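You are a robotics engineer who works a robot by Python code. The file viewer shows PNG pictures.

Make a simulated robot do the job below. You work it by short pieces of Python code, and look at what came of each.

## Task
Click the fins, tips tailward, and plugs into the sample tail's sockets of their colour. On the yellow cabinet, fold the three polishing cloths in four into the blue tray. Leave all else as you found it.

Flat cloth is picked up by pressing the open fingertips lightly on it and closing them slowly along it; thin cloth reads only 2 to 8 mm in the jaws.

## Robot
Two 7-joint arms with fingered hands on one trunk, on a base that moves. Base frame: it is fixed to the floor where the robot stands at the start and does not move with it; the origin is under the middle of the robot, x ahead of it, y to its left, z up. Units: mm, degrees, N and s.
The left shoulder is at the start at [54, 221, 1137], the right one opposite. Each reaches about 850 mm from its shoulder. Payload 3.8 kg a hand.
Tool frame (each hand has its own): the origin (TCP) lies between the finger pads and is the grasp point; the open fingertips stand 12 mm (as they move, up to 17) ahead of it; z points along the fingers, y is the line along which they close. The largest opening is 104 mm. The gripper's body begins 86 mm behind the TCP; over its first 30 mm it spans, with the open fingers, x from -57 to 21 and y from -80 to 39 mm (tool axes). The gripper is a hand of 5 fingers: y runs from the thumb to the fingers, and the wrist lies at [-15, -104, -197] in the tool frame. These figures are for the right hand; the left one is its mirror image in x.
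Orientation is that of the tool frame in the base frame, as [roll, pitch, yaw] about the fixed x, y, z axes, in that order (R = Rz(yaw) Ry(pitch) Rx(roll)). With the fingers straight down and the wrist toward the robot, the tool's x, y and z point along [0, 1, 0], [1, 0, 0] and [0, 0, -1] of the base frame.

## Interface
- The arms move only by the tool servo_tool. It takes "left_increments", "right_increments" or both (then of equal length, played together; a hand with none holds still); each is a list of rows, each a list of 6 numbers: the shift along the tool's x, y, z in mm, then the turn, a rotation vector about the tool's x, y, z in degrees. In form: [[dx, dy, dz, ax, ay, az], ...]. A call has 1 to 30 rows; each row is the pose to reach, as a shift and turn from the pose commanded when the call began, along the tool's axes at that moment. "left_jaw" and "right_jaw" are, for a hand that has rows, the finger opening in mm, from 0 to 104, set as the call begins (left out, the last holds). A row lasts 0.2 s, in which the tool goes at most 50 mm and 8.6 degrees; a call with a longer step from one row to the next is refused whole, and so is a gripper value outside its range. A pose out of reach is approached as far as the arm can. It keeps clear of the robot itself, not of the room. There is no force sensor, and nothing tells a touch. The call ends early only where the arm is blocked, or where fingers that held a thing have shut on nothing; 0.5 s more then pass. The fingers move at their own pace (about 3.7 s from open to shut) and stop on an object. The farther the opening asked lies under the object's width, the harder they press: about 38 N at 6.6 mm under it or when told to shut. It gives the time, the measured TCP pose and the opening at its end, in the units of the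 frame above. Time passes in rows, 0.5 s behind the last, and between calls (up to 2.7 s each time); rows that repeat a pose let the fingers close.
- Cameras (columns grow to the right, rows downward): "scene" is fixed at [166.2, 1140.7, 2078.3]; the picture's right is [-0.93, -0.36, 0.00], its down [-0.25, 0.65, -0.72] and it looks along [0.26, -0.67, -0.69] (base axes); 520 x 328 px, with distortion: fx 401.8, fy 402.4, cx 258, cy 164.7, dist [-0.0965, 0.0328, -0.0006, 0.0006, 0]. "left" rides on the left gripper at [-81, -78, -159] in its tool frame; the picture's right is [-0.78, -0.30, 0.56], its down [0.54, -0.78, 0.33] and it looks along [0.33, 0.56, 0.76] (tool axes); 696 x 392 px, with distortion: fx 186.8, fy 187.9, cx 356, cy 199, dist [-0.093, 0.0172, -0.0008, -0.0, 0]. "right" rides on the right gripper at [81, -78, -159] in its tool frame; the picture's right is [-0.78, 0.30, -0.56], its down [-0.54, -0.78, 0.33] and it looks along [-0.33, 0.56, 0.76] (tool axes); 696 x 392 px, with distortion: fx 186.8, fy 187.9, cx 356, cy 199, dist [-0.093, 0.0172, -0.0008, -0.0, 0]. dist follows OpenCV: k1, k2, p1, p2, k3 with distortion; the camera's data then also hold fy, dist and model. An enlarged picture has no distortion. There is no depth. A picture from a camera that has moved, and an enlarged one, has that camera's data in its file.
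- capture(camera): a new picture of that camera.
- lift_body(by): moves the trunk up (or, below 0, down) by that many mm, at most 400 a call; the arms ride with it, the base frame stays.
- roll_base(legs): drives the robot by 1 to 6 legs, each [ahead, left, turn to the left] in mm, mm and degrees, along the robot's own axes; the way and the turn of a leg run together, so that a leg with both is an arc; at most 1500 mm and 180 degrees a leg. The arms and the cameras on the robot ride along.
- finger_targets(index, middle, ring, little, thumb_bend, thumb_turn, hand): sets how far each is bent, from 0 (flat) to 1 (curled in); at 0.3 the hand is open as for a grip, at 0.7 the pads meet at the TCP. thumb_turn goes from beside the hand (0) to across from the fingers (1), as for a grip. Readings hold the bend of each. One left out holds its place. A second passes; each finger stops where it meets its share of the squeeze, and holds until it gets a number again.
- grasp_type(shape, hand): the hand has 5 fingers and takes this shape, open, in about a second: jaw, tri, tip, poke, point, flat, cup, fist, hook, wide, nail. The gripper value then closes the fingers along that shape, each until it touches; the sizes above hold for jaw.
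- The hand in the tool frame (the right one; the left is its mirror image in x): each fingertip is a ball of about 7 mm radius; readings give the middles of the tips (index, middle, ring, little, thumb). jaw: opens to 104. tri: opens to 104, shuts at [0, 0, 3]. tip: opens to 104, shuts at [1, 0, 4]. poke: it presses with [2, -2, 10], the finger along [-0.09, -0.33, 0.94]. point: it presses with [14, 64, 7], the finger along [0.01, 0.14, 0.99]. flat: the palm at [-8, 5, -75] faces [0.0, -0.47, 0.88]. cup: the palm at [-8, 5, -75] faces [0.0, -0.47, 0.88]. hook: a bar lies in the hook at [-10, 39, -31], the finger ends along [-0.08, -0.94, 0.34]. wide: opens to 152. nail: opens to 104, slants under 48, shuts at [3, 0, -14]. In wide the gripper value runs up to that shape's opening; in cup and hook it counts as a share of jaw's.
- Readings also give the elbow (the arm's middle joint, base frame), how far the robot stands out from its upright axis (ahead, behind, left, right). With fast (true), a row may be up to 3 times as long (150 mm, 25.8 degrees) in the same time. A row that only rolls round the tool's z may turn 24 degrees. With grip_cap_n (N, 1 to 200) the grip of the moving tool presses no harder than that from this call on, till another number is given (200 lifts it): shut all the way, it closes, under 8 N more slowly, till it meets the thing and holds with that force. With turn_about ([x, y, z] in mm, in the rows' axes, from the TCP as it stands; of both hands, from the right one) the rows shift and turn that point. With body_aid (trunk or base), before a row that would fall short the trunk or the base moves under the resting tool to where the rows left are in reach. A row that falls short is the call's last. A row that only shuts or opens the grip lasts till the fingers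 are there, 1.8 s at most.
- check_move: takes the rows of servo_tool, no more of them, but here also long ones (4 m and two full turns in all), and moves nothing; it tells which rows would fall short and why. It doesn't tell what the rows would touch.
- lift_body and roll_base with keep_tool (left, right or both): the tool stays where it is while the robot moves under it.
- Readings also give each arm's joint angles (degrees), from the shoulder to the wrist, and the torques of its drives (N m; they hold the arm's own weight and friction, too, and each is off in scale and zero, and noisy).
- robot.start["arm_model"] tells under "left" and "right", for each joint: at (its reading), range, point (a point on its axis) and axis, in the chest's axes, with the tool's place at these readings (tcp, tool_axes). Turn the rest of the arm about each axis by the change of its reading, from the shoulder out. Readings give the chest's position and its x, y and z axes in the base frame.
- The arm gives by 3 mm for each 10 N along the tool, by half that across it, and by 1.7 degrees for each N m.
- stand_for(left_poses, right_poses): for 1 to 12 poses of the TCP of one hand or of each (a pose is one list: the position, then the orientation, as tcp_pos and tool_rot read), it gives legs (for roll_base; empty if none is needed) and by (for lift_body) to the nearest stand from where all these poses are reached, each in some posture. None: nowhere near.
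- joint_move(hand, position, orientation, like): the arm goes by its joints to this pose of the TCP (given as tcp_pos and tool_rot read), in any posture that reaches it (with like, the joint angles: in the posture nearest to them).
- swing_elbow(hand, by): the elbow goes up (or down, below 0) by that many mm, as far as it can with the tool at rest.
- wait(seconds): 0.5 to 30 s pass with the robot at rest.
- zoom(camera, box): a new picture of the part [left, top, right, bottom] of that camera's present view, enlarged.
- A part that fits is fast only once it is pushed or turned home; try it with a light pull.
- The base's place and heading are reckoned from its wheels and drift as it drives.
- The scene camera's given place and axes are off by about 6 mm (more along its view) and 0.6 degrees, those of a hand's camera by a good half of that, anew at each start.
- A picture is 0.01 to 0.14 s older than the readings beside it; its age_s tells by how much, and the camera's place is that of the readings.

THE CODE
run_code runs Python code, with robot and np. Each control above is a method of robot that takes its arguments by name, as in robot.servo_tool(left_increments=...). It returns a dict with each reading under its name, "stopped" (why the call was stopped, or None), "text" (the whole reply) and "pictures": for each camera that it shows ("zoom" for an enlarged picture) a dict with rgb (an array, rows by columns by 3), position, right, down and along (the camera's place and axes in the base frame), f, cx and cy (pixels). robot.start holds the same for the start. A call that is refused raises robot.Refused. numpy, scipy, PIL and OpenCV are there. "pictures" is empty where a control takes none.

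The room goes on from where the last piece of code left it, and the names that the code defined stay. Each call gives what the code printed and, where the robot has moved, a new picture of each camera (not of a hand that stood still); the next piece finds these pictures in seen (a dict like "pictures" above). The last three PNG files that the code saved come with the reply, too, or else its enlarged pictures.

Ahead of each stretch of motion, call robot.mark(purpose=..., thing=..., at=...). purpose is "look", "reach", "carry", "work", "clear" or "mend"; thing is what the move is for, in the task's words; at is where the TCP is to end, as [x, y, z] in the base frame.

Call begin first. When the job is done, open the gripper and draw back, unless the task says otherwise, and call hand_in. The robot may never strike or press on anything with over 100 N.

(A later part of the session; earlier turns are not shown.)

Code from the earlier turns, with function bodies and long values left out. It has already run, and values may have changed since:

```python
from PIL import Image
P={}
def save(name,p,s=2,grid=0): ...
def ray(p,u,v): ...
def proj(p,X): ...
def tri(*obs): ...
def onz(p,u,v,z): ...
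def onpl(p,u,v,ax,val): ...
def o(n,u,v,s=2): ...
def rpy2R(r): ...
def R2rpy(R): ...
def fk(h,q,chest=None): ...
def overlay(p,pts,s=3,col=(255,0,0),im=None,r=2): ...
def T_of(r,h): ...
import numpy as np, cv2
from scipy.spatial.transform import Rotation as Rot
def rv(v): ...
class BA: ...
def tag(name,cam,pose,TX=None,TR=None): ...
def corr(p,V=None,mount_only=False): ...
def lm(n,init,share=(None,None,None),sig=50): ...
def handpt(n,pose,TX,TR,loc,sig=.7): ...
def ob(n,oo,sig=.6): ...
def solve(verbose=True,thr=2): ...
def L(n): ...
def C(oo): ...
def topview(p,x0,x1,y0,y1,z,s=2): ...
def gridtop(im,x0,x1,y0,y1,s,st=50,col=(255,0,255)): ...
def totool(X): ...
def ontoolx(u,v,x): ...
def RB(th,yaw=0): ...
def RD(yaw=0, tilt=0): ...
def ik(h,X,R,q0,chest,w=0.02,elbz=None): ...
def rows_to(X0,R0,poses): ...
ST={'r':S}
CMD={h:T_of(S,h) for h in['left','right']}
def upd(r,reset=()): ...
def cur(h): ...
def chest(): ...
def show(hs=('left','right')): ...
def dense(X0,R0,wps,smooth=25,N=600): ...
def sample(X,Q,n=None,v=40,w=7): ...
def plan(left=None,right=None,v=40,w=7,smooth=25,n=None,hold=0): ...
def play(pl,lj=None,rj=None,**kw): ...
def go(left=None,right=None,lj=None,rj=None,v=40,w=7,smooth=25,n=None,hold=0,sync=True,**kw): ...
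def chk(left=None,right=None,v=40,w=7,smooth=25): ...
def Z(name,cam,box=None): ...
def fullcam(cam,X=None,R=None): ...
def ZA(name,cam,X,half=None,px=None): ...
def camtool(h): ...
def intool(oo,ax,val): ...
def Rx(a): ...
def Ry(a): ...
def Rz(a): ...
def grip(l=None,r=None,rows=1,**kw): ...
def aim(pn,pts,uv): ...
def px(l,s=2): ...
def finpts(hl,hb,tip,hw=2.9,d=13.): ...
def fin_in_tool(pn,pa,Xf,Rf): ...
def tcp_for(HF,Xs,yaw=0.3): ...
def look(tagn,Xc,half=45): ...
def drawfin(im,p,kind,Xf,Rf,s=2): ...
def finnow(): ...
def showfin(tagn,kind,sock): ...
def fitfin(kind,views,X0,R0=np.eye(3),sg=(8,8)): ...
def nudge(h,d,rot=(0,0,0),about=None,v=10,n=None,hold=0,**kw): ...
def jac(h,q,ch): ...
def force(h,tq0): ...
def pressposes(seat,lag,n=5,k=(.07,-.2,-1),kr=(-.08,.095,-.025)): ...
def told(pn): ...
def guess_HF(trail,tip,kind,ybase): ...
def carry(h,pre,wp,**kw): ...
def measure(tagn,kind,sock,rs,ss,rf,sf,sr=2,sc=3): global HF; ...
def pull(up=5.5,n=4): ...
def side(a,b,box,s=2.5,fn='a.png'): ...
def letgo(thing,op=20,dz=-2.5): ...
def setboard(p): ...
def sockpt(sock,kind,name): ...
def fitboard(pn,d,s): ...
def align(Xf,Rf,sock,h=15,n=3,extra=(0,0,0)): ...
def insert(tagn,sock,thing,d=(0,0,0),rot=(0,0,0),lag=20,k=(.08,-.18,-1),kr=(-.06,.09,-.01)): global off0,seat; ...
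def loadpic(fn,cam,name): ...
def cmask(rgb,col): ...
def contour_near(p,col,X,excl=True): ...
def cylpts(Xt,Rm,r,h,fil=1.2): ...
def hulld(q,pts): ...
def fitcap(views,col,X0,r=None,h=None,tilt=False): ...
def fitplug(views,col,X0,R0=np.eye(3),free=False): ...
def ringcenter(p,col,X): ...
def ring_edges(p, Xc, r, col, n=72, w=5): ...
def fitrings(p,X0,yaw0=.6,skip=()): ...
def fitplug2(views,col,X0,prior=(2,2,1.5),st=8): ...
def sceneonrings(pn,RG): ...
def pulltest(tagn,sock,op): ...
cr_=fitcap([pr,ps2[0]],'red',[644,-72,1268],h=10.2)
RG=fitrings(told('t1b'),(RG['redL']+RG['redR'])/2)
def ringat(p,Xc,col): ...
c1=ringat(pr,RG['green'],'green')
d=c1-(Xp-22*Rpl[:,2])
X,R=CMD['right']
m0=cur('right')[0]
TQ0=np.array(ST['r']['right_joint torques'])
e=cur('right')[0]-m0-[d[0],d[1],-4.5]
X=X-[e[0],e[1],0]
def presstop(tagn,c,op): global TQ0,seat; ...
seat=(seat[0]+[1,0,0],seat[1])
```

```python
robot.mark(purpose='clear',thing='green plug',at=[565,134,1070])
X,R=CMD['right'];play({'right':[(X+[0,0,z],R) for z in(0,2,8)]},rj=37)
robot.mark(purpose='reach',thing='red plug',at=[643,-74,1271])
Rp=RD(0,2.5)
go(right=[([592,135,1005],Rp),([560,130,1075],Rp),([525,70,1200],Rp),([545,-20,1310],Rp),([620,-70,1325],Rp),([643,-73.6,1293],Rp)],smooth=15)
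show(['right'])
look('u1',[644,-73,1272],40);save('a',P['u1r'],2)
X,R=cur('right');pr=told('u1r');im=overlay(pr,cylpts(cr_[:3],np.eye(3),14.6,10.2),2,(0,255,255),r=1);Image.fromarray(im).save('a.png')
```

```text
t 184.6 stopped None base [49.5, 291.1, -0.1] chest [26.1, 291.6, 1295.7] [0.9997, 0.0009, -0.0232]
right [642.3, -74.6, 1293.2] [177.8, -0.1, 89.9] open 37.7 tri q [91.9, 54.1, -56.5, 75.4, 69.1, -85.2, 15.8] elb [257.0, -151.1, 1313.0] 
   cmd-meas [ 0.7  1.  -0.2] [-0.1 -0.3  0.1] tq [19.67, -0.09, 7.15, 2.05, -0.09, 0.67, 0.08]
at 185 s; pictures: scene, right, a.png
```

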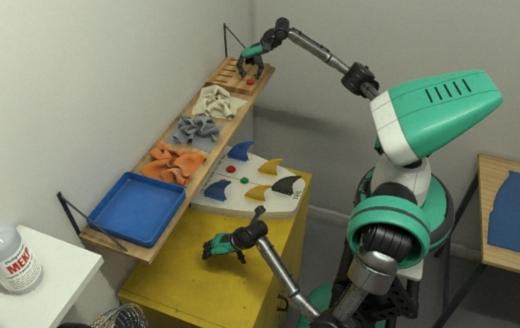

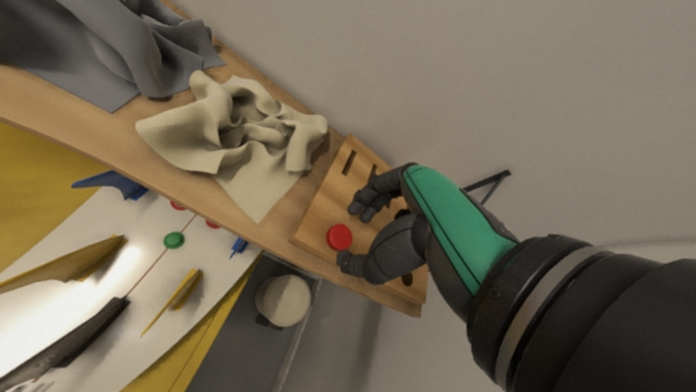

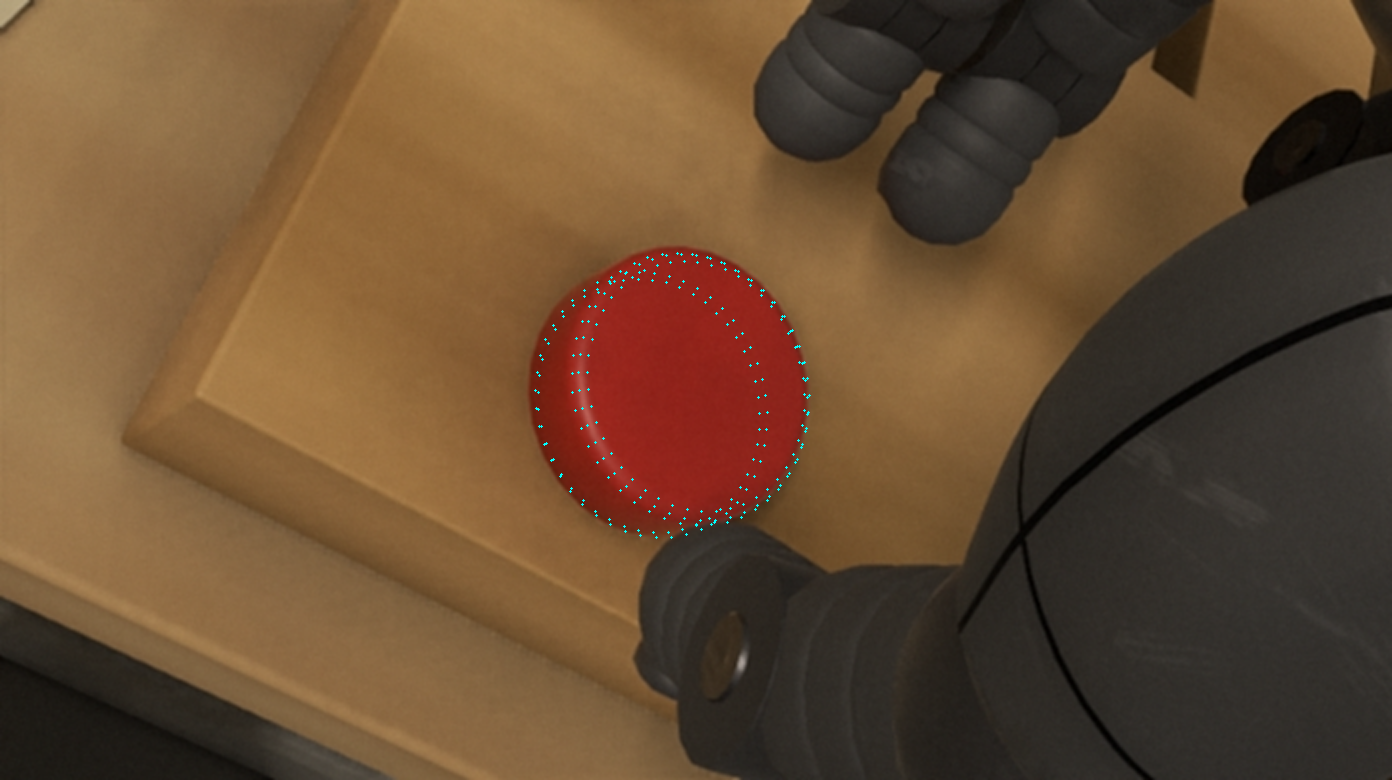

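```python
G=np.array([643.4,-73.2,1270.6])
go(right=[(G+[0,0,9],Rp),(G,Rp)],n=3,smooth=0);print(cur('right')[0]-G)
grip(r=0,grip_cap_n=10);print(ST['r']['right_opening'],ST['r']['right_fingertips'])
robot.mark(purpose='carry',thing='red plug',at=[671,174,960])
X,R=CMD['right'];play({'right':[(X+[0,0,z],R) for z in(5,14,24,30)]})
look('u3',G+[0,0,20],30);save('b',P['u3r'],2);Image.fromarray(cv2.resize(P['u3s']['rgb'][90:230,170:350],None,fx=7,fy=7,interpolation=cv2.INTER_CUBIC)).save('c.png')
```

```text
[0.7 0.  0.1]
22.1 [[7.9, 15.5, 3.8], [-8.9, 15.9, 4.1], [-23.9, -6.9, -59.9], [-35.0, -8.1, -66.1], [0.0, -22.1, 3.3]]
at 189 s; pictures: scene, right, b.png, c.png
```

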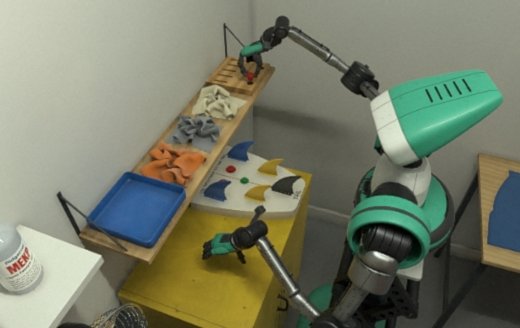

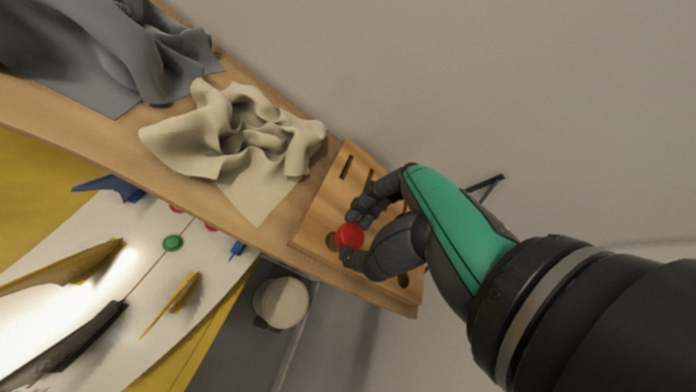

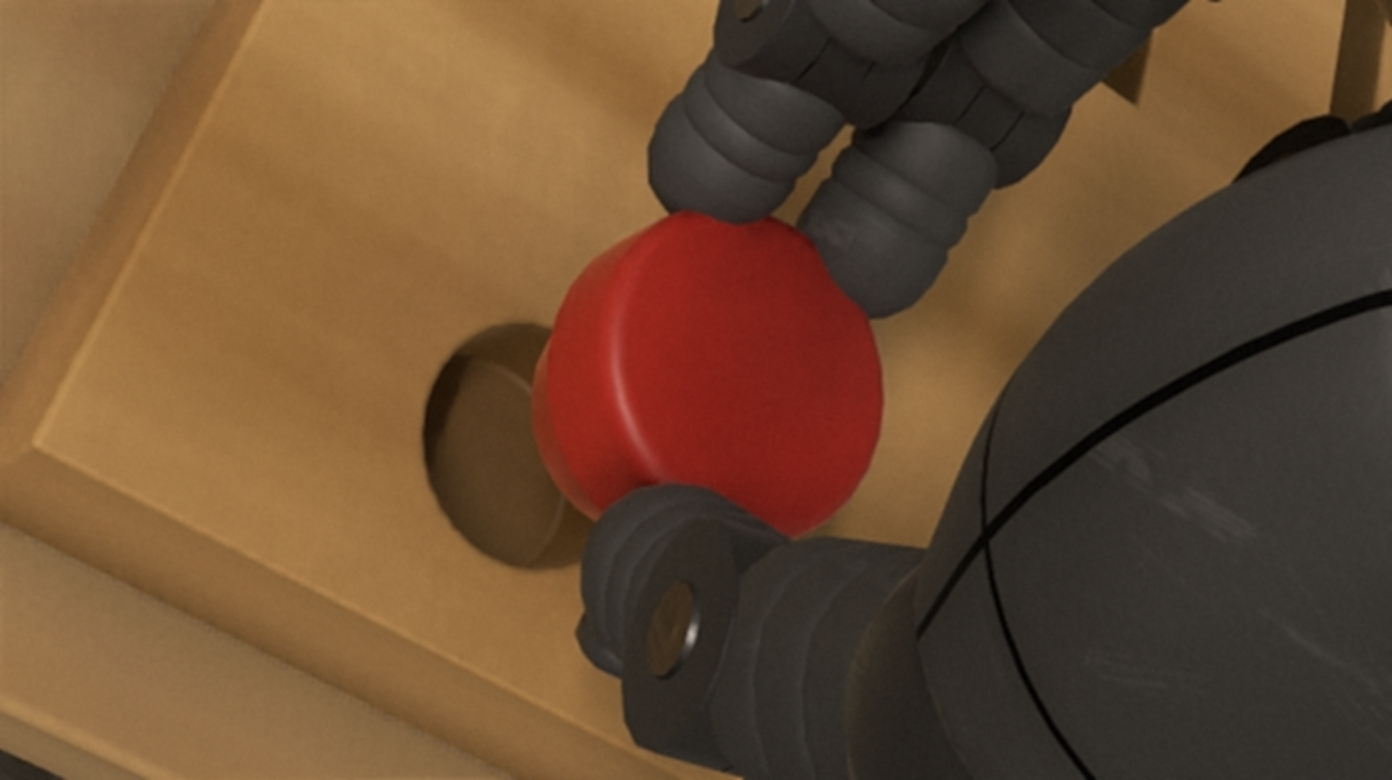

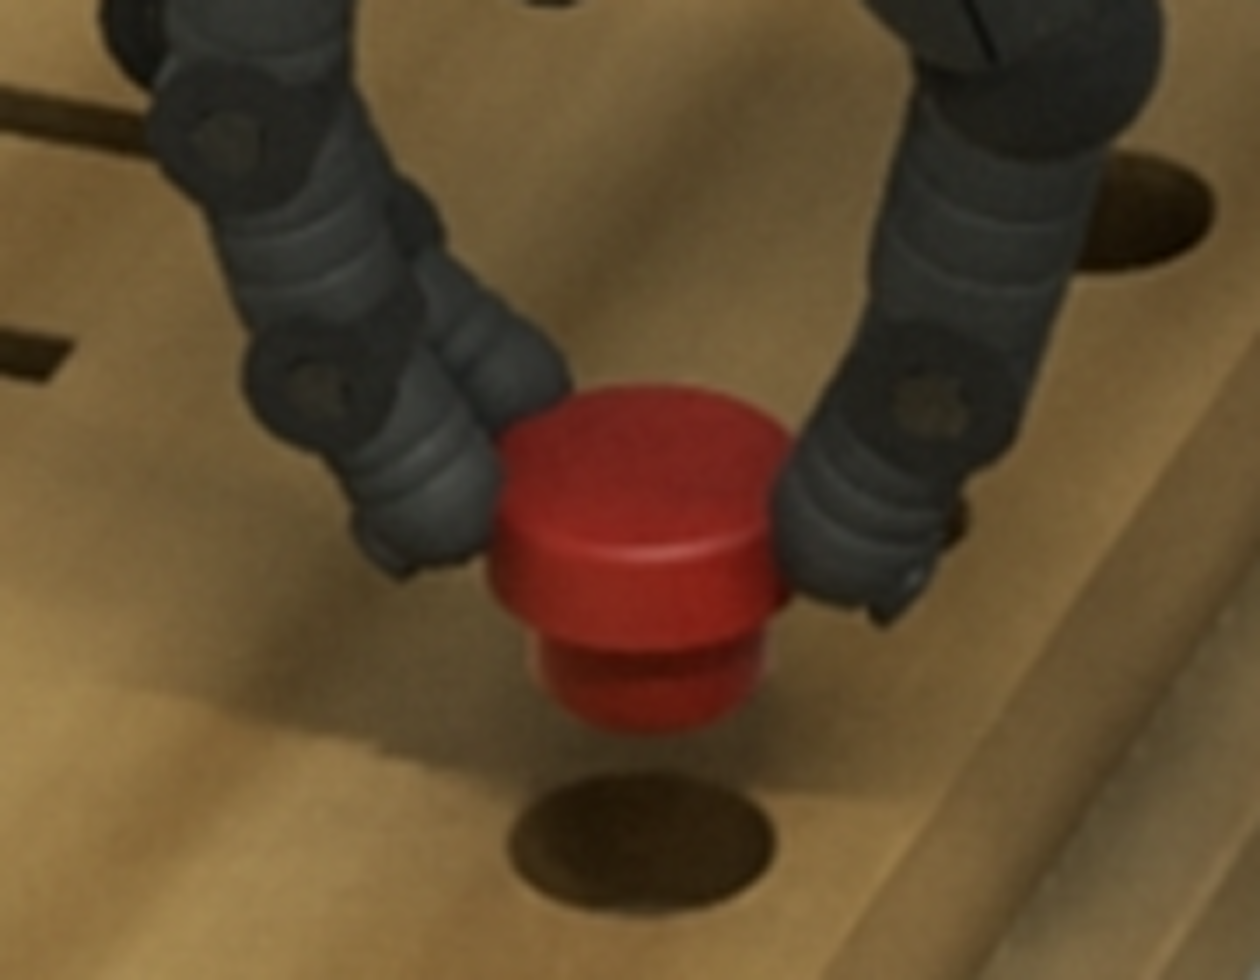

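```python
X,R=cur('right');pr=told('u3r');hole=onz(pr,*px((524,446)),1258.7);print(hole)
ps3=aim('u3s',[hole],px([(643,843)],7)+[170,90]);print(ps3[1:])
Xp,Rpl=fitplug2([(pr,px([(672,213),(630,237),(588,268),(560,310),(549,340),(797,229),(872,330),(884,395),(875,450),(845,500),(800,535)]),px([(538,370),(532,405),(538,445),(560,488),(590,516)]),.8),
 (ps3[0],px([(510,432),(580,394),(650,383),(720,394),(785,435),(487,560),(505,605),(535,627),(768,620),(790,600)],7)+[170,90],px([(531,655),(545,695),(590,725),(650,736),(710,724),(755,695),(770,660)],7)+[170,90],.4)],'red',X+[0,0,-2],(3,3,3))
HP=(R.T@(Xp-X),R.T@Rpl);print(HP[0])
Rt=HP[1].T
if R2rpy(Rt)[0]<0 or R2rpy(Rt)[0]>177.5: print('keep tilt',R2rpy(Rt));Rt=Ry(-1.)@Rt
T_=RG['redL']+[0,0,6.5]-Rt@(HP[0]-22*HP[1][:,2]);print(T_,R2rpy(Rt))
assert Rot.from_matrix(Rt@Rp.T).magnitude()<.08
go(right=[([600,-60,1315],R),([540,0,1310],R),([522,130,1200],Rt),([553,162,1072],Rt),([625,170,1007],Rt),(T_,Rt)],smooth=15)
show(['right'])
Z('v1b','right',[270,170,440,340]);RG=fitrings(told('v1b'),(RG['redL']+RG['redR'])/2);print(RG)
look('v1',RG['redL']+[0,0,12],30);save('a',P['v1r'],2);save('b',P['v1b'],2);Image.fromarray(cv2.resize(P['v1s']['rgb'][90:230,170:350],None,fx=7,fy=7,interpolation=cv2.INTER_CUBIC)).save('c.png')
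```

```text
[ 644.2  -73.  1258.7]
(array([ 0.01, -0.01, -0.  ,  0.04, -0.  ,  0.03]), np.float64(0.006190452625048692))
plug [ 643.97  -74.22 1297.4    -2.08   -0.78   -0.      0.52] stem end [ 644.27  -75.02 1275.42] res [ 1.5  0.5 -0.4 -0.2  0.8  1.2  0.3  0.9  0.6 -0.8  0.2  0.5 -0.  -0.8 -0.8 -0.1 -3.  -2.  -0.9 -1.  -1.6 -2.7 -1.3 -0.9  0.8  0.3  0.7 -1.  -0.7
  0.1  0.3  1.7  3.9] sd [0.2 0.2 0.2 0.9 0.9 0.1 0.1]
[-1.31 -0.2   3.3 ]
keep tilt [177.98  -1.88  89.99]
[671.   175.59 980.09] [176.98  -1.88  90.02]
t 192.9 stopped None base [49.5, 291.1, -0.1] chest [26.2, 291.6, 1294.5] [0.9997, 0.0008, -0.0236]
right [670.9, 177.1, 981.4] [177.1, -2.3, 89.8] open 20.4 tri q [68.8, 32.6, -77.5, 80.5, 40.5, -59.7, 56.7] elb [310.0, -61.9, 1200.0] 
   cmd-meas [ 0.1 -1.5 -1.3] [-0.4 -0.1  0.2] tq [21.1, 1.25, 8.45, 2.54, -0.39, 0.47, 0.05]
rings [670.88 134.49 948.21   0.45  -0.6    0.11  20.68  17.89] {'redL': 36, 'redR': 24, 'green': 43} 0.19
{'redL': array([670.81, 174.64, 948.52]), 'redR': array([670.96,  94.34, 947.9 ]), 'green': array([596.29, 134.35, 947.43])}
at 193 s; pictures: scene, right, a.png, b.png, c.png
```

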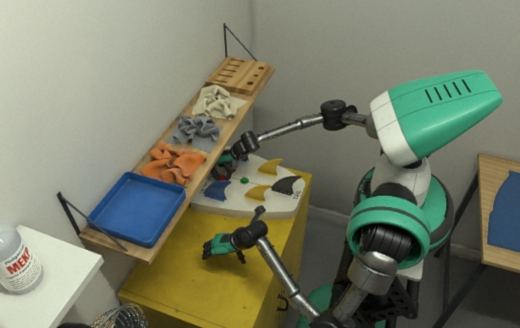

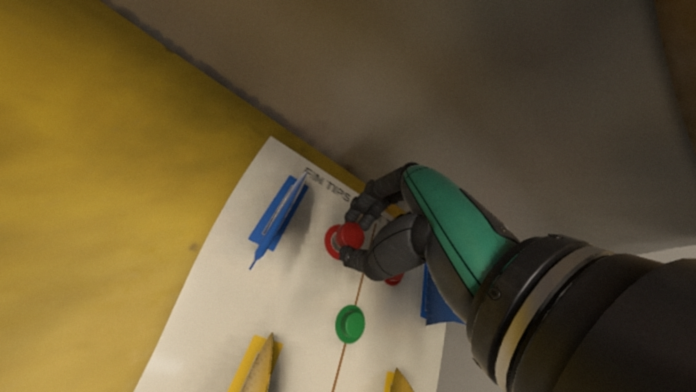

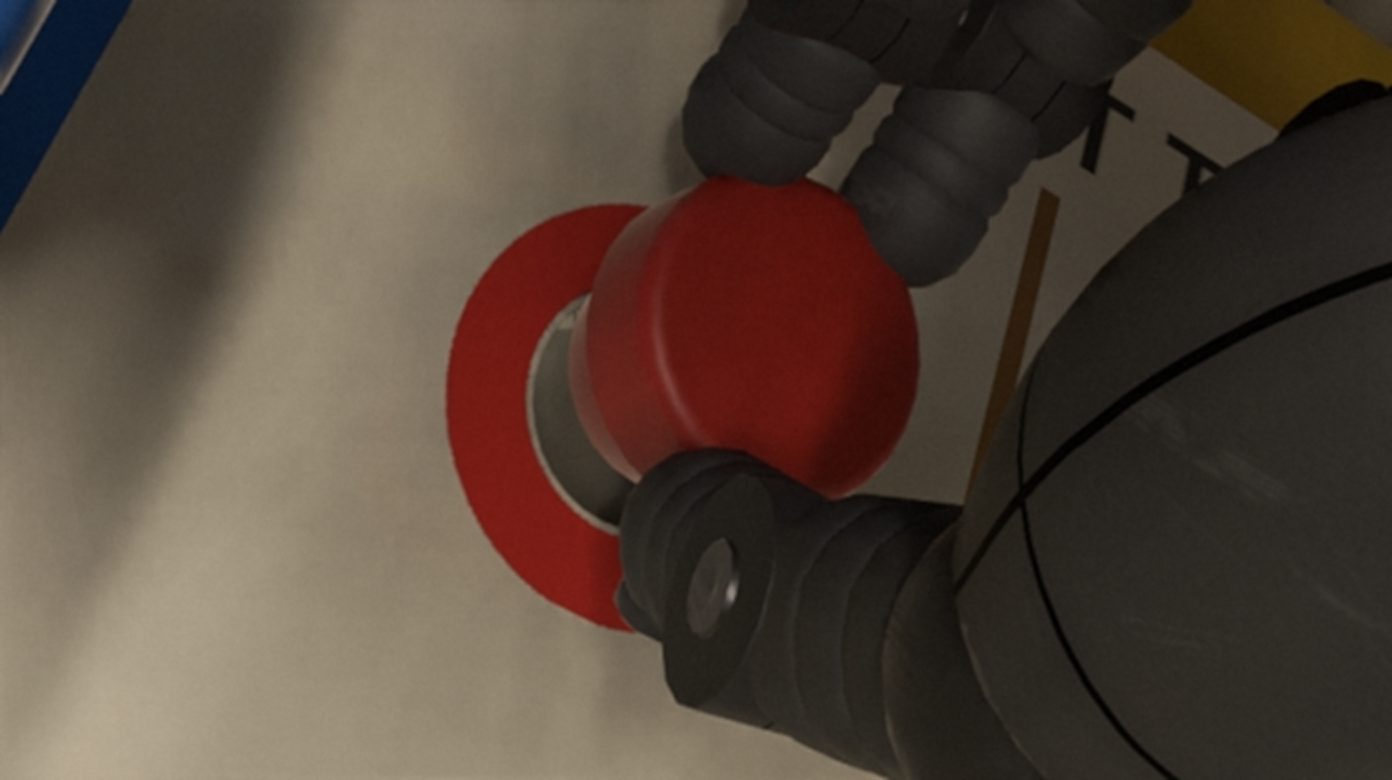

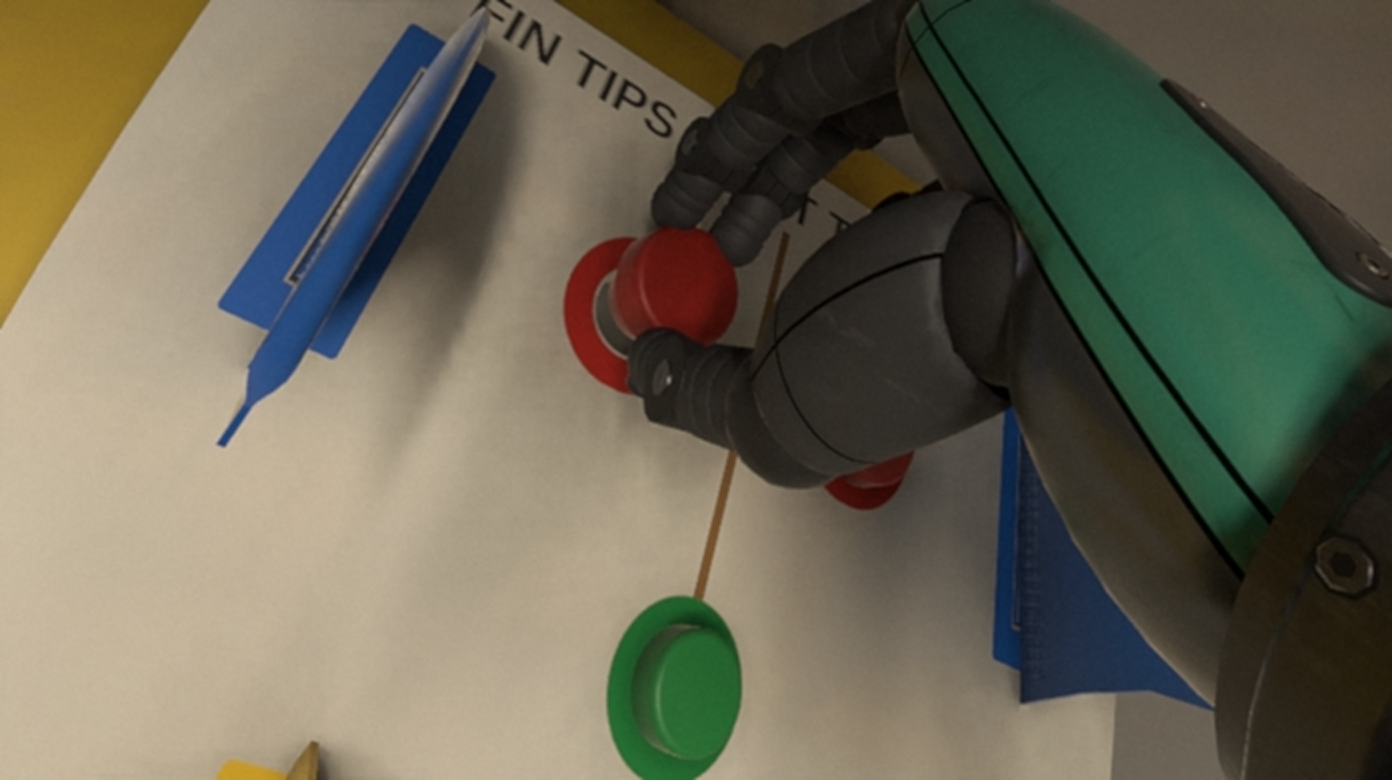

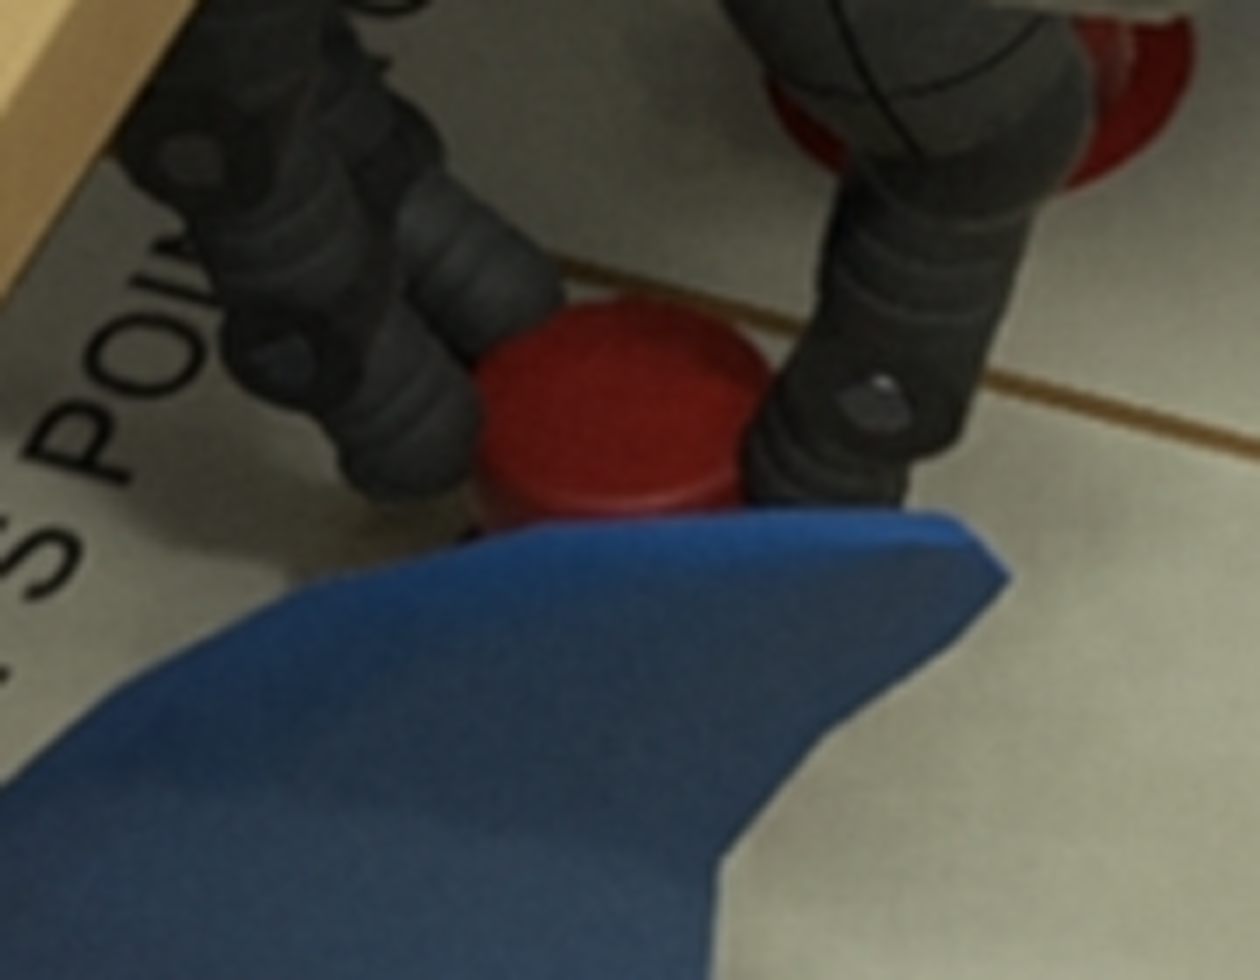

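```python
X,R=cur('right');pr=told('v1r');c1=ringat(pr,np.r_[RG['redL'][:2],948.2],'red')
print('by HP',X+R@HP[0],'end',X+R@(HP[0]-22*HP[1][:,2]))
Xp,Rpl=fitplug2([(pr,px([(705,179),(660,205),(622,235),(597,275),(586,310),(835,190),(910,295),(920,355),(910,410),(885,460),(840,497)]),px([(576,325),(569,365),(574,405),(597,450),(628,478)]),.8)],'red',X+R@HP[0],(.5,.5,.3),1.5)
d=c1-(Xp-22*Rpl[:,2]);print('to go',d)
assert np.abs(d[:2]).max()<4
robot.mark(purpose='work',thing='red plug',at=[671,175,961])
X,R=CMD['right'];m0=cur('right')[0];X=X+[d[0],d[1],0]
play({'right':[(X+[0,0,z],R) for z in(-2,-5)]});TQ0=np.array(ST['r']['right_joint torques'])
e=cur('right')[0]-m0-[d[0],d[1],-5];print('err',e);X=X-[e[0],e[1],0]
play({'right':[(X+[0,0,z],R) for z in(-6.5,-9,-12)]});print(cur('right')[0]-m0,force('right',TQ0))
look('v2',RG['redL']+[0,0,12],30);save('a',P['v2r'],2)
```

```text
ring [670.83 174.42 948.2 ] 62 0.07
by HP [670.87 175.92 978.05] end [671.21 176.08 956.05]
plug [670.7  176.08 978.02   0.77  -1.35   0.11   0.49] stem end [671.22 176.38 956.03] res [ 0.5 -0.7 -0.7 -0.2  0.9  1.5 -0.2  0.  -1.  -0.1  1.2  0.8 -0.2 -0.3 -0.3  0.3] sd [0.2 0.2 0.3 0.9 1.1 0.2 0.1]
to go [-0.39 -1.96 -7.83]
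err [ 0.29 -0.24  0.4 ]
[ -0.4  -2.4 -12.1] [ 2.36  0.25 -0.43 -0.07  0.32  0.09]
at 195 s; pictures: scene, right, a.png
```

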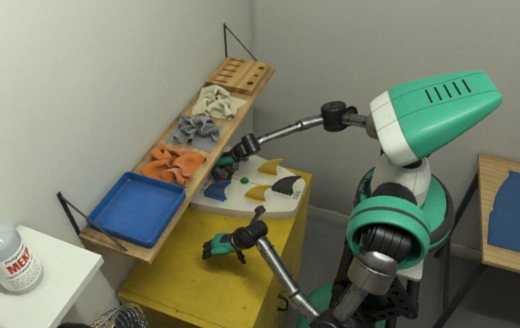

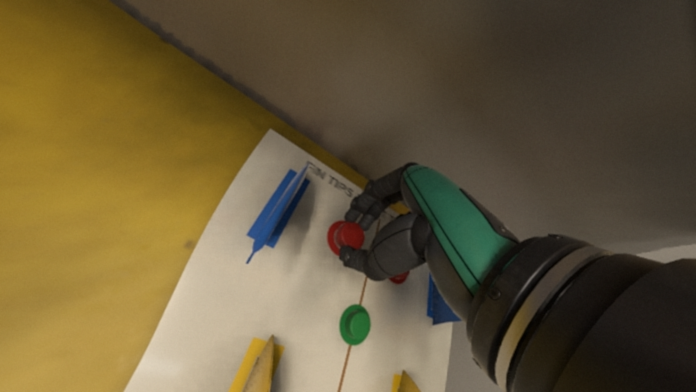

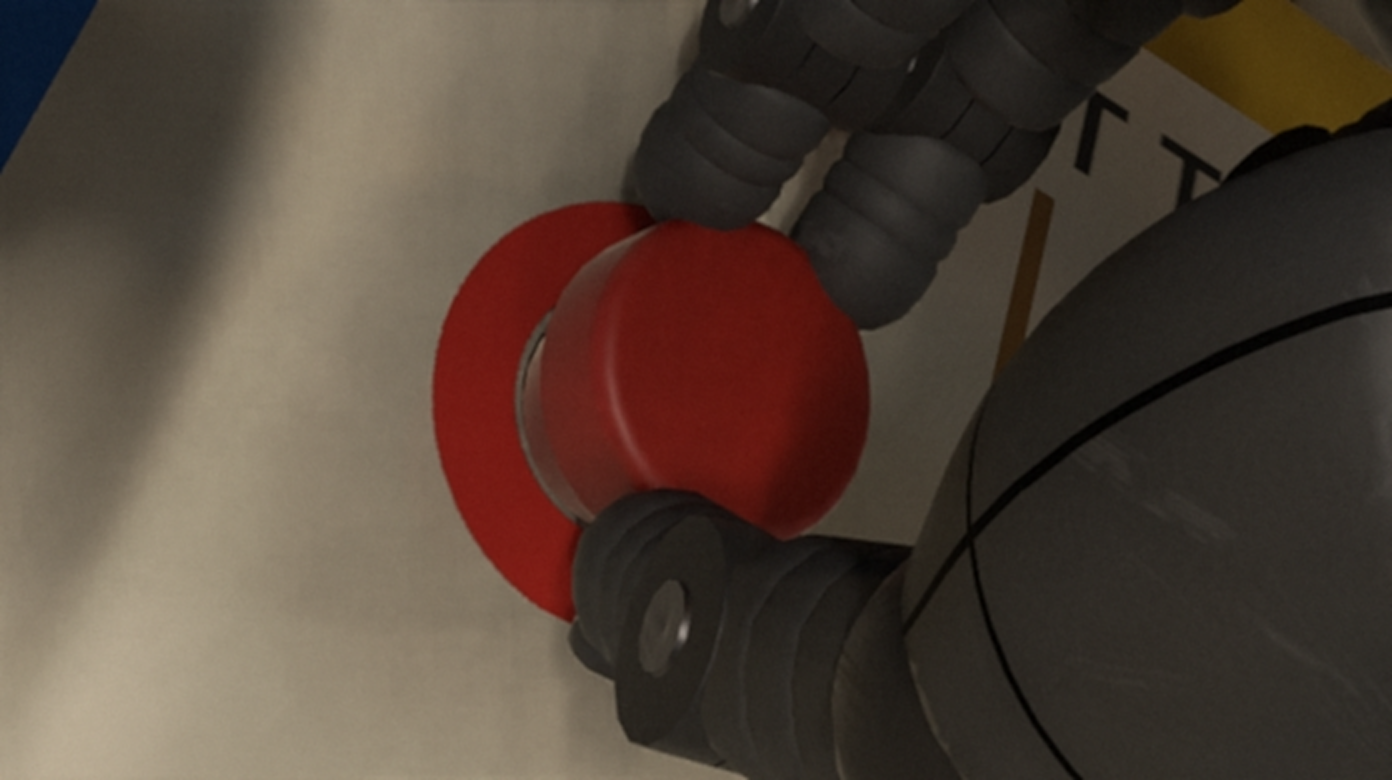

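```python
RG['redL']=c1.copy()
presstop('v3',c1+[1.5,0,-.3],33)
if force('right',TQ0)[2]>34:
    seat=(seat[0]+[0,0,-1.2],seat[1]);pulltest('v4','redL',35)
```

```text
seated [670.6 175.3 962.9] [ 0.96 -0.63  0.25  0.06  0.27  0.16]
[[9.2, 3.1, 2.4], [-7.7, 2.5, 2.6], [-24.7, -6.7, -58.3], [-36.5, -7.9, -64.6], [0.9, -3.0, 1.6]] [670.2 175.5 976.3]
pressed [670.7 173.9 968.2] [-2.87 -2.41 37.43  0.13  0.74 -0.09] [[8.1, 3.3, 2.8], [-11.0, -2.5, 1.4], [-25.3, -5.1, -65.8], [-37.1, -5.2, -69.3], [0.3, 0.4, 1.6]]
at rim [670.  173.9 960.9] [-1.68 -0.54  1.31  0.06 -0.11 -0.02]
19.2
moved [0.6 0.6 1.8] F [-0.02 -0.1  -9.    0.   -0.06  0.11]
at 207 s; pictures: scene, right, b.png, a.png
```

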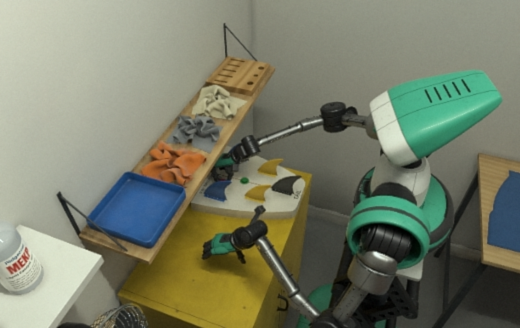

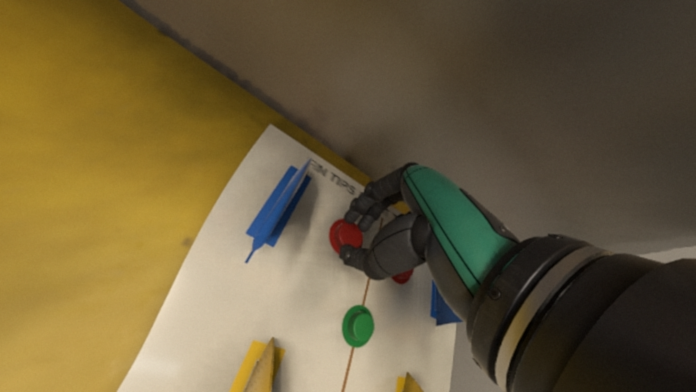

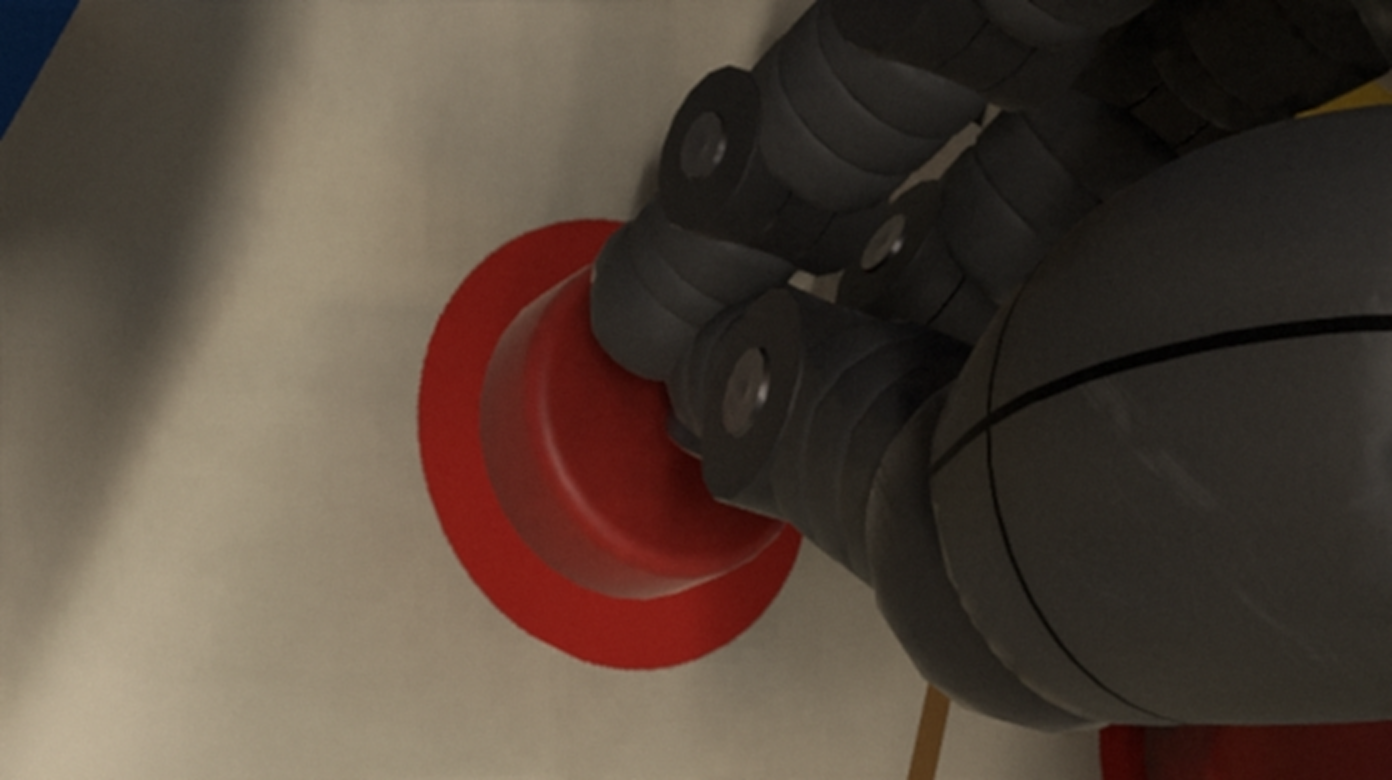

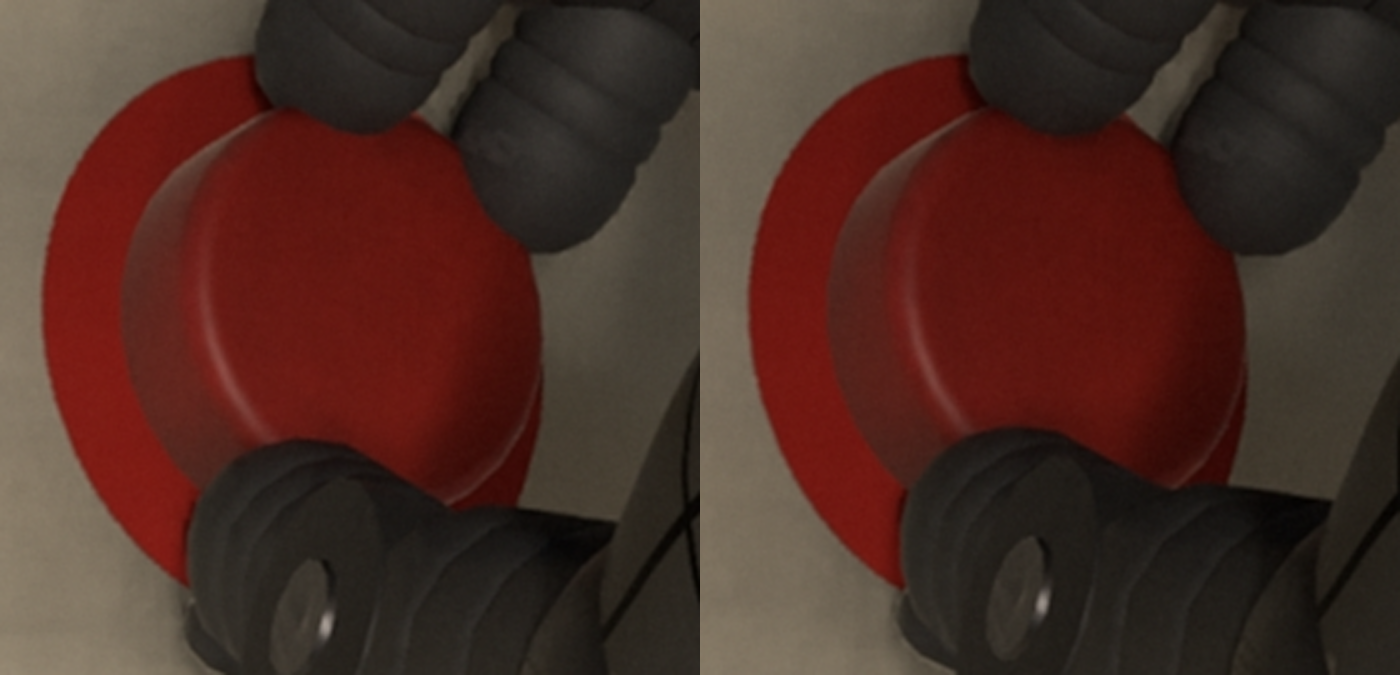

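```python
import inspect
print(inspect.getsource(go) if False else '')
robot.mark(purpose='clear',thing='red plug',at=[553,162,1072])
X,R=CMD['right'];print(X,R2rpy(R))
play({'right':[(X+np.array([0,0,-3.]),R)]*3},rj=35)
show(['right'])
go(right=[(np.array([669,172,985.]),RD(0,3)),(np.array([625,170,1007.]),RD(0,3)),(np.array([553,162,1072.]),RD(0,3))],v=30)
show(['right','left'])
```

```text

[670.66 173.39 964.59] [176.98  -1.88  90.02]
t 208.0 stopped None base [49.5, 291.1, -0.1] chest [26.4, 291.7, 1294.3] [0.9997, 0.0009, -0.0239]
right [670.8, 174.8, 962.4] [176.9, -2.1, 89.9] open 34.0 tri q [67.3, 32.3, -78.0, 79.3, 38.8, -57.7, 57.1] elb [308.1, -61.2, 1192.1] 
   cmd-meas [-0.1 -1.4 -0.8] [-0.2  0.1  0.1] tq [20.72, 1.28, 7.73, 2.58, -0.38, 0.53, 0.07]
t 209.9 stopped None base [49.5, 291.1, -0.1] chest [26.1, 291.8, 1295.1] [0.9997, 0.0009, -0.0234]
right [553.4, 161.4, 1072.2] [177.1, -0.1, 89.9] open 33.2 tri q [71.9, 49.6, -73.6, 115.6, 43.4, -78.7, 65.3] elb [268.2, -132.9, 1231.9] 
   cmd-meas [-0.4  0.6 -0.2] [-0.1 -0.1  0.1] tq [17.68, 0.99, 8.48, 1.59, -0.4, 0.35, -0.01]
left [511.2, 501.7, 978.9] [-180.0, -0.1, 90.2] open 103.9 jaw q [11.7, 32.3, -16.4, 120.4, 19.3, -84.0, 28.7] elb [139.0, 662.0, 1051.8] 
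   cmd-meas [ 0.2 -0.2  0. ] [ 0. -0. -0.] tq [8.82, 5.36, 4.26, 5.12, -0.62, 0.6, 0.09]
at 210 s; pictures: scene, right
```

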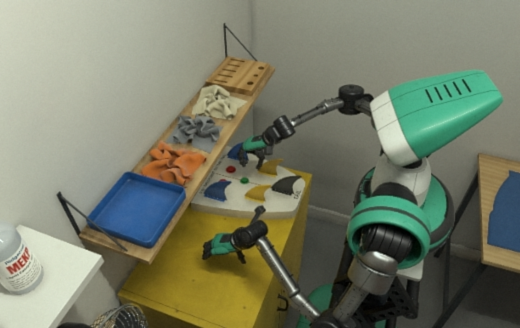

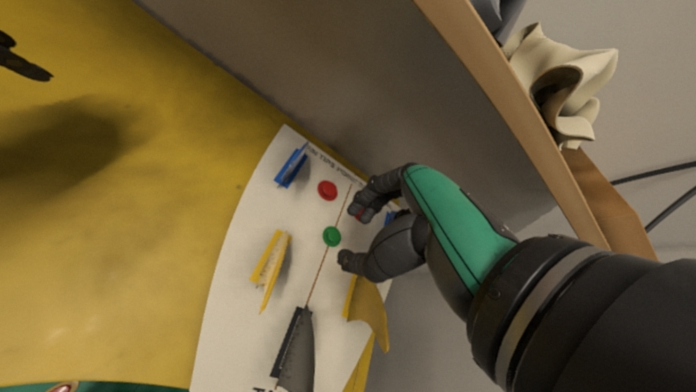

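```python
ZA('c_all','scene',np.array([710,240,1240.]),280)
ZA('c_or','scene',np.array([710,400,1245.]),125)
ZA('c_gr','scene',np.array([710,240,1245.]),125)
ZA('c_cr','scene',np.array([710,70,1245.]),125)
save('a.png',P['c_or'],1.5);save('b.png',P['c_gr'],1.5);save('c.png',P['c_cr'],1.5)
print(P['c_or']['rgb'].shape)
```

```text
(327, 520, 3)
at 210 s; pictures: a.png.png, b.png.png, c.png.png
```

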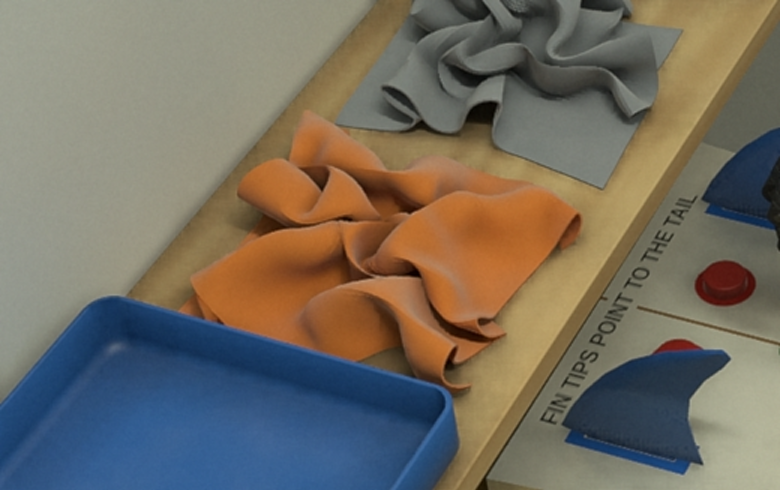

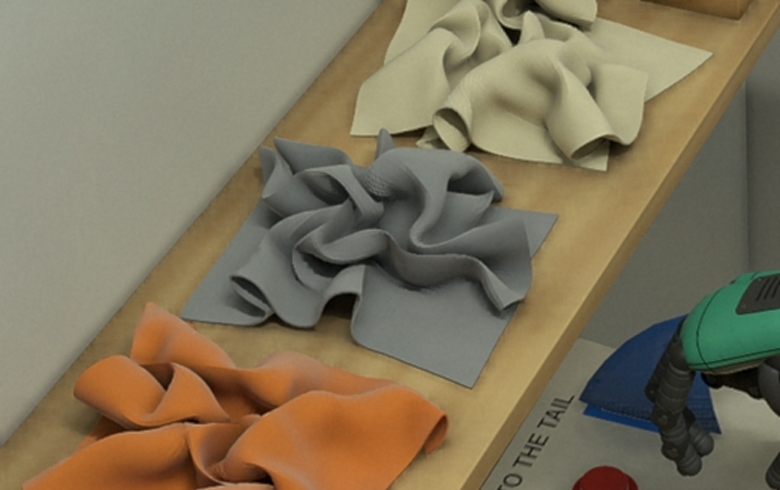

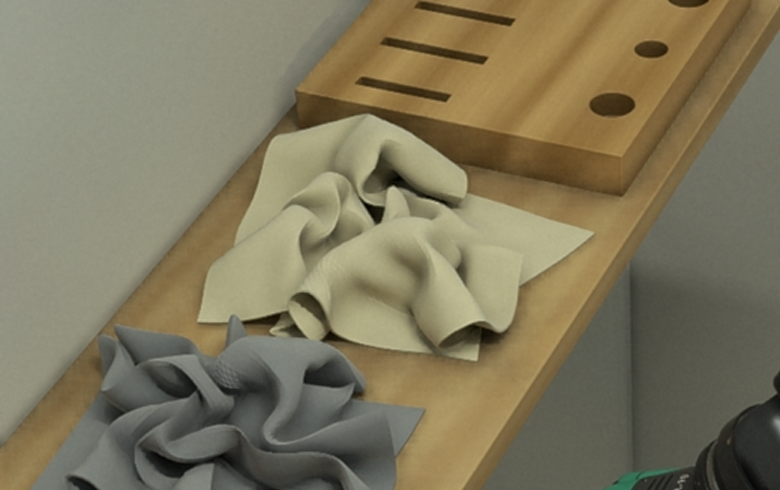

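```python
r=ST['r']
print([k for k in r.keys()])
for k in r:
    if 'tip' in k or 'finger' in k or 'bend' in k or 'stand' in k or 'out' in k: print(k,r[k])
am=robot.start['arm_model']
print([ (j['range']) for j in am['right']['joints']] if 'joints' in am['right'] else am['right'])
print(r['text'][:3000])
im=topview('c_gr',590,830,120,380,1234,3)
g=gridtop(im,590,830,120,380,3,20)
print(type(g))
g.save('a.png')
```

```text
['stopped', 'text', 't', 'left_tcp_pos', 'left_tool_rot', 'left_opening', 'left_shape', 'left_bend', 'left_fingertips', 'left_joint angles', 'left_joint torques', 'left_elbow', 'right_tcp_pos', 'right_tool_rot', 'right_opening', 'right_shape', 'right_bend', 'right_fingertips', 'right_joint angles', 'right_joint torques', 'right_elbow', 'trunk travel left (down, up)', 'robot x, y, heading', 'stands out', 'chest position', 'chest axes', 'pictures', 'arm_model', 'stopped in leg 1', "left joints allow a turn about the tool's z of", "right joints allow a turn about the tool's z of"]
left_bend [0.3, 0.3, 0.3, 0.3, 0.3, 0.97]
left_fingertips [[-5.3, 57.9, 3.1], [10.8, 58.9, 4.2], [27.8, 60.0, -0.8], [43.4, 57.1, -18.6], [0.6, -58.9, 2.4]]
right_bend [0.56, 0.56, 0.95, 0.96, 0.58, 1.0]
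right_fingertips [[9.4, 24.9, 3.1], [-8.1, 24.2, 3.7], [-25.3, -6.7, -56.7], [-37.2, -8.0, -62.1], [-0.6, -25.9, 3.3]]
stands out [560.0, 360.0, 440.0, 490.0]
left joints allow a turn about the tool's z of [100.0, -180.0]
right joints allow a turn about the tool's z of [120.0, -210.0]
{'at': [118.02, 51.42, -75.79, 128.48, 81.1, -96.69, 75.42], 'range': [[-66.0, 170.0], [-23.0, 147.0], [-147.0, 147.0], [2.0, 144.0], [-164.0, 164.0], [-115.0, 115.0], [-172.0, 172.0]], 'point': [[39.7, -152.1, 0.2], [39.7, -221.2, 0.2], [88.0, -289.6, 25.9], [216.9, -431.6, 102.7], [249.3, -337.8, 148.0], [269.5, -123.8, 207.3], [309.2, -123.7, 169.3]], 'axis': [[0.0, -1.0, -0.0001], [0.4699, 0.0001, -0.8827], [0.5505, -0.7817, 0.293], [-0.625, -0.1532, 0.7655], [0.0907, 0.9597, 0.2661], [0.6694, -0.2566, 0.6972], [0.7218, 0.0023, -0.6921]], 'slides': [False, False, False, False, False, False, False], 'tcp': [404.2, -108.1, 29.4], 'tool_axes': [[0.0019, 1.0, 0.0052], [0.9871, -0.0027, 0.1599], [0.1599, 0.0048, -0.9871]]}
t: 209.9
left_tcp_pos: [511.2, 501.7, 978.9]
left_tool_rot: [-180.0, -0.1, 90.2]
left_opening: 103.9
left_shape: jaw
left_bend: [0.3, 0.3, 0.3, 0.3, 0.3, 0.97]
left_fingertips: [[-5.3, 57.9, 3.1], [10.8, 58.9, 4.2], [27.8, 60.0, -0.8], [43.4, 57.1, -18.6], [0.6, -58.9, 2.4]]
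left_joint angles: [11.7, 32.3, -16.4, 120.4, 19.3, -84.0, 28.7]
left_joint torques: [8.82, 5.36, 4.26, 5.12, -0.62, 0.6, 0.09]
left_elbow: [139.0, 662.0, 1051.8]
right_tcp_pos: [553.4, 161.4, 1072.2]
right_tool_rot: [177.1, -0.1, 89.9]
right_opening: 33.2
right_shape: tri
right_bend: [0.56, 0.56, 0.95, 0.96, 0.58, 1.0]
right_fingertips: [[9.4, 24.9, 3.1], [-8.1, 24.2, 3.7], [-25.3, -6.7, -56.7], [-37.2, -8.0, -62.1], [-0.6, -25.9, 3.3]]
right_joint angles: [71.9, 49.6, -73.6, 115.6, 43.4, -78.7, 65.3]
right_joint torques: [17.68, 0.99, 8.48, 1.59, -0.4, 0.35, -0.01]
right_elbow: [268.2, -132.9, 1231.9]
right joints allow a turn about the tool's z of: [120.0, -210.0]
trunk travel left (down, up): [-365.0, 91.0]
robot x, y, heading: [49.5, 291.1, -0.1]
stands out: [560.0, 360.0, 440.0, 490.0]
chest position: [26.1, 291.8, 1295.1]
chest axes: [[0.9997, 0.0009, -0.0234], [-0.0009, 1.0, 0.0], [0.0234, 0.0, 0.9997]]
<class 'numpy.ndarray'>
Traceback (most recent call last):
  File "code90", line 11, in <module>
    g.save('a.png')
    ^^^^^^
AttributeError: 'numpy.ndarray' object has no attribute 'save'. Did you mean: 'ravel'?
at 210 s; pictures: none, as the robot has not moved
```

```python
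from PIL import Image
Image.fromarray(g).save('a.png')
pc=corr('c_gr')
for uv in [(473,387),(557,214),(180,318),(353,341),(502,329),(530,262),(520,211)]:
    u,v=px(uv,1.5);print(uv,onz(pc,u,v,1234).round(1))
save('b.png',P['z2'],2)
```

```text
(473, 387) [ 632.3  313.6 1234. ]
(557, 214) [ 648.1  174.3 1234. ]
(180, 318) [ 794.4  316.1 1234. ]
(353, 341) [ 703.6  302.5 1234. ]
(502, 329) [ 636.9  269.  1234. ]
(530, 262) [ 645.3  215.7 1234. ]
(520, 211) [ 667.6  178.6 1234. ]
at 210 s; pictures: a.png, b.png.png
```

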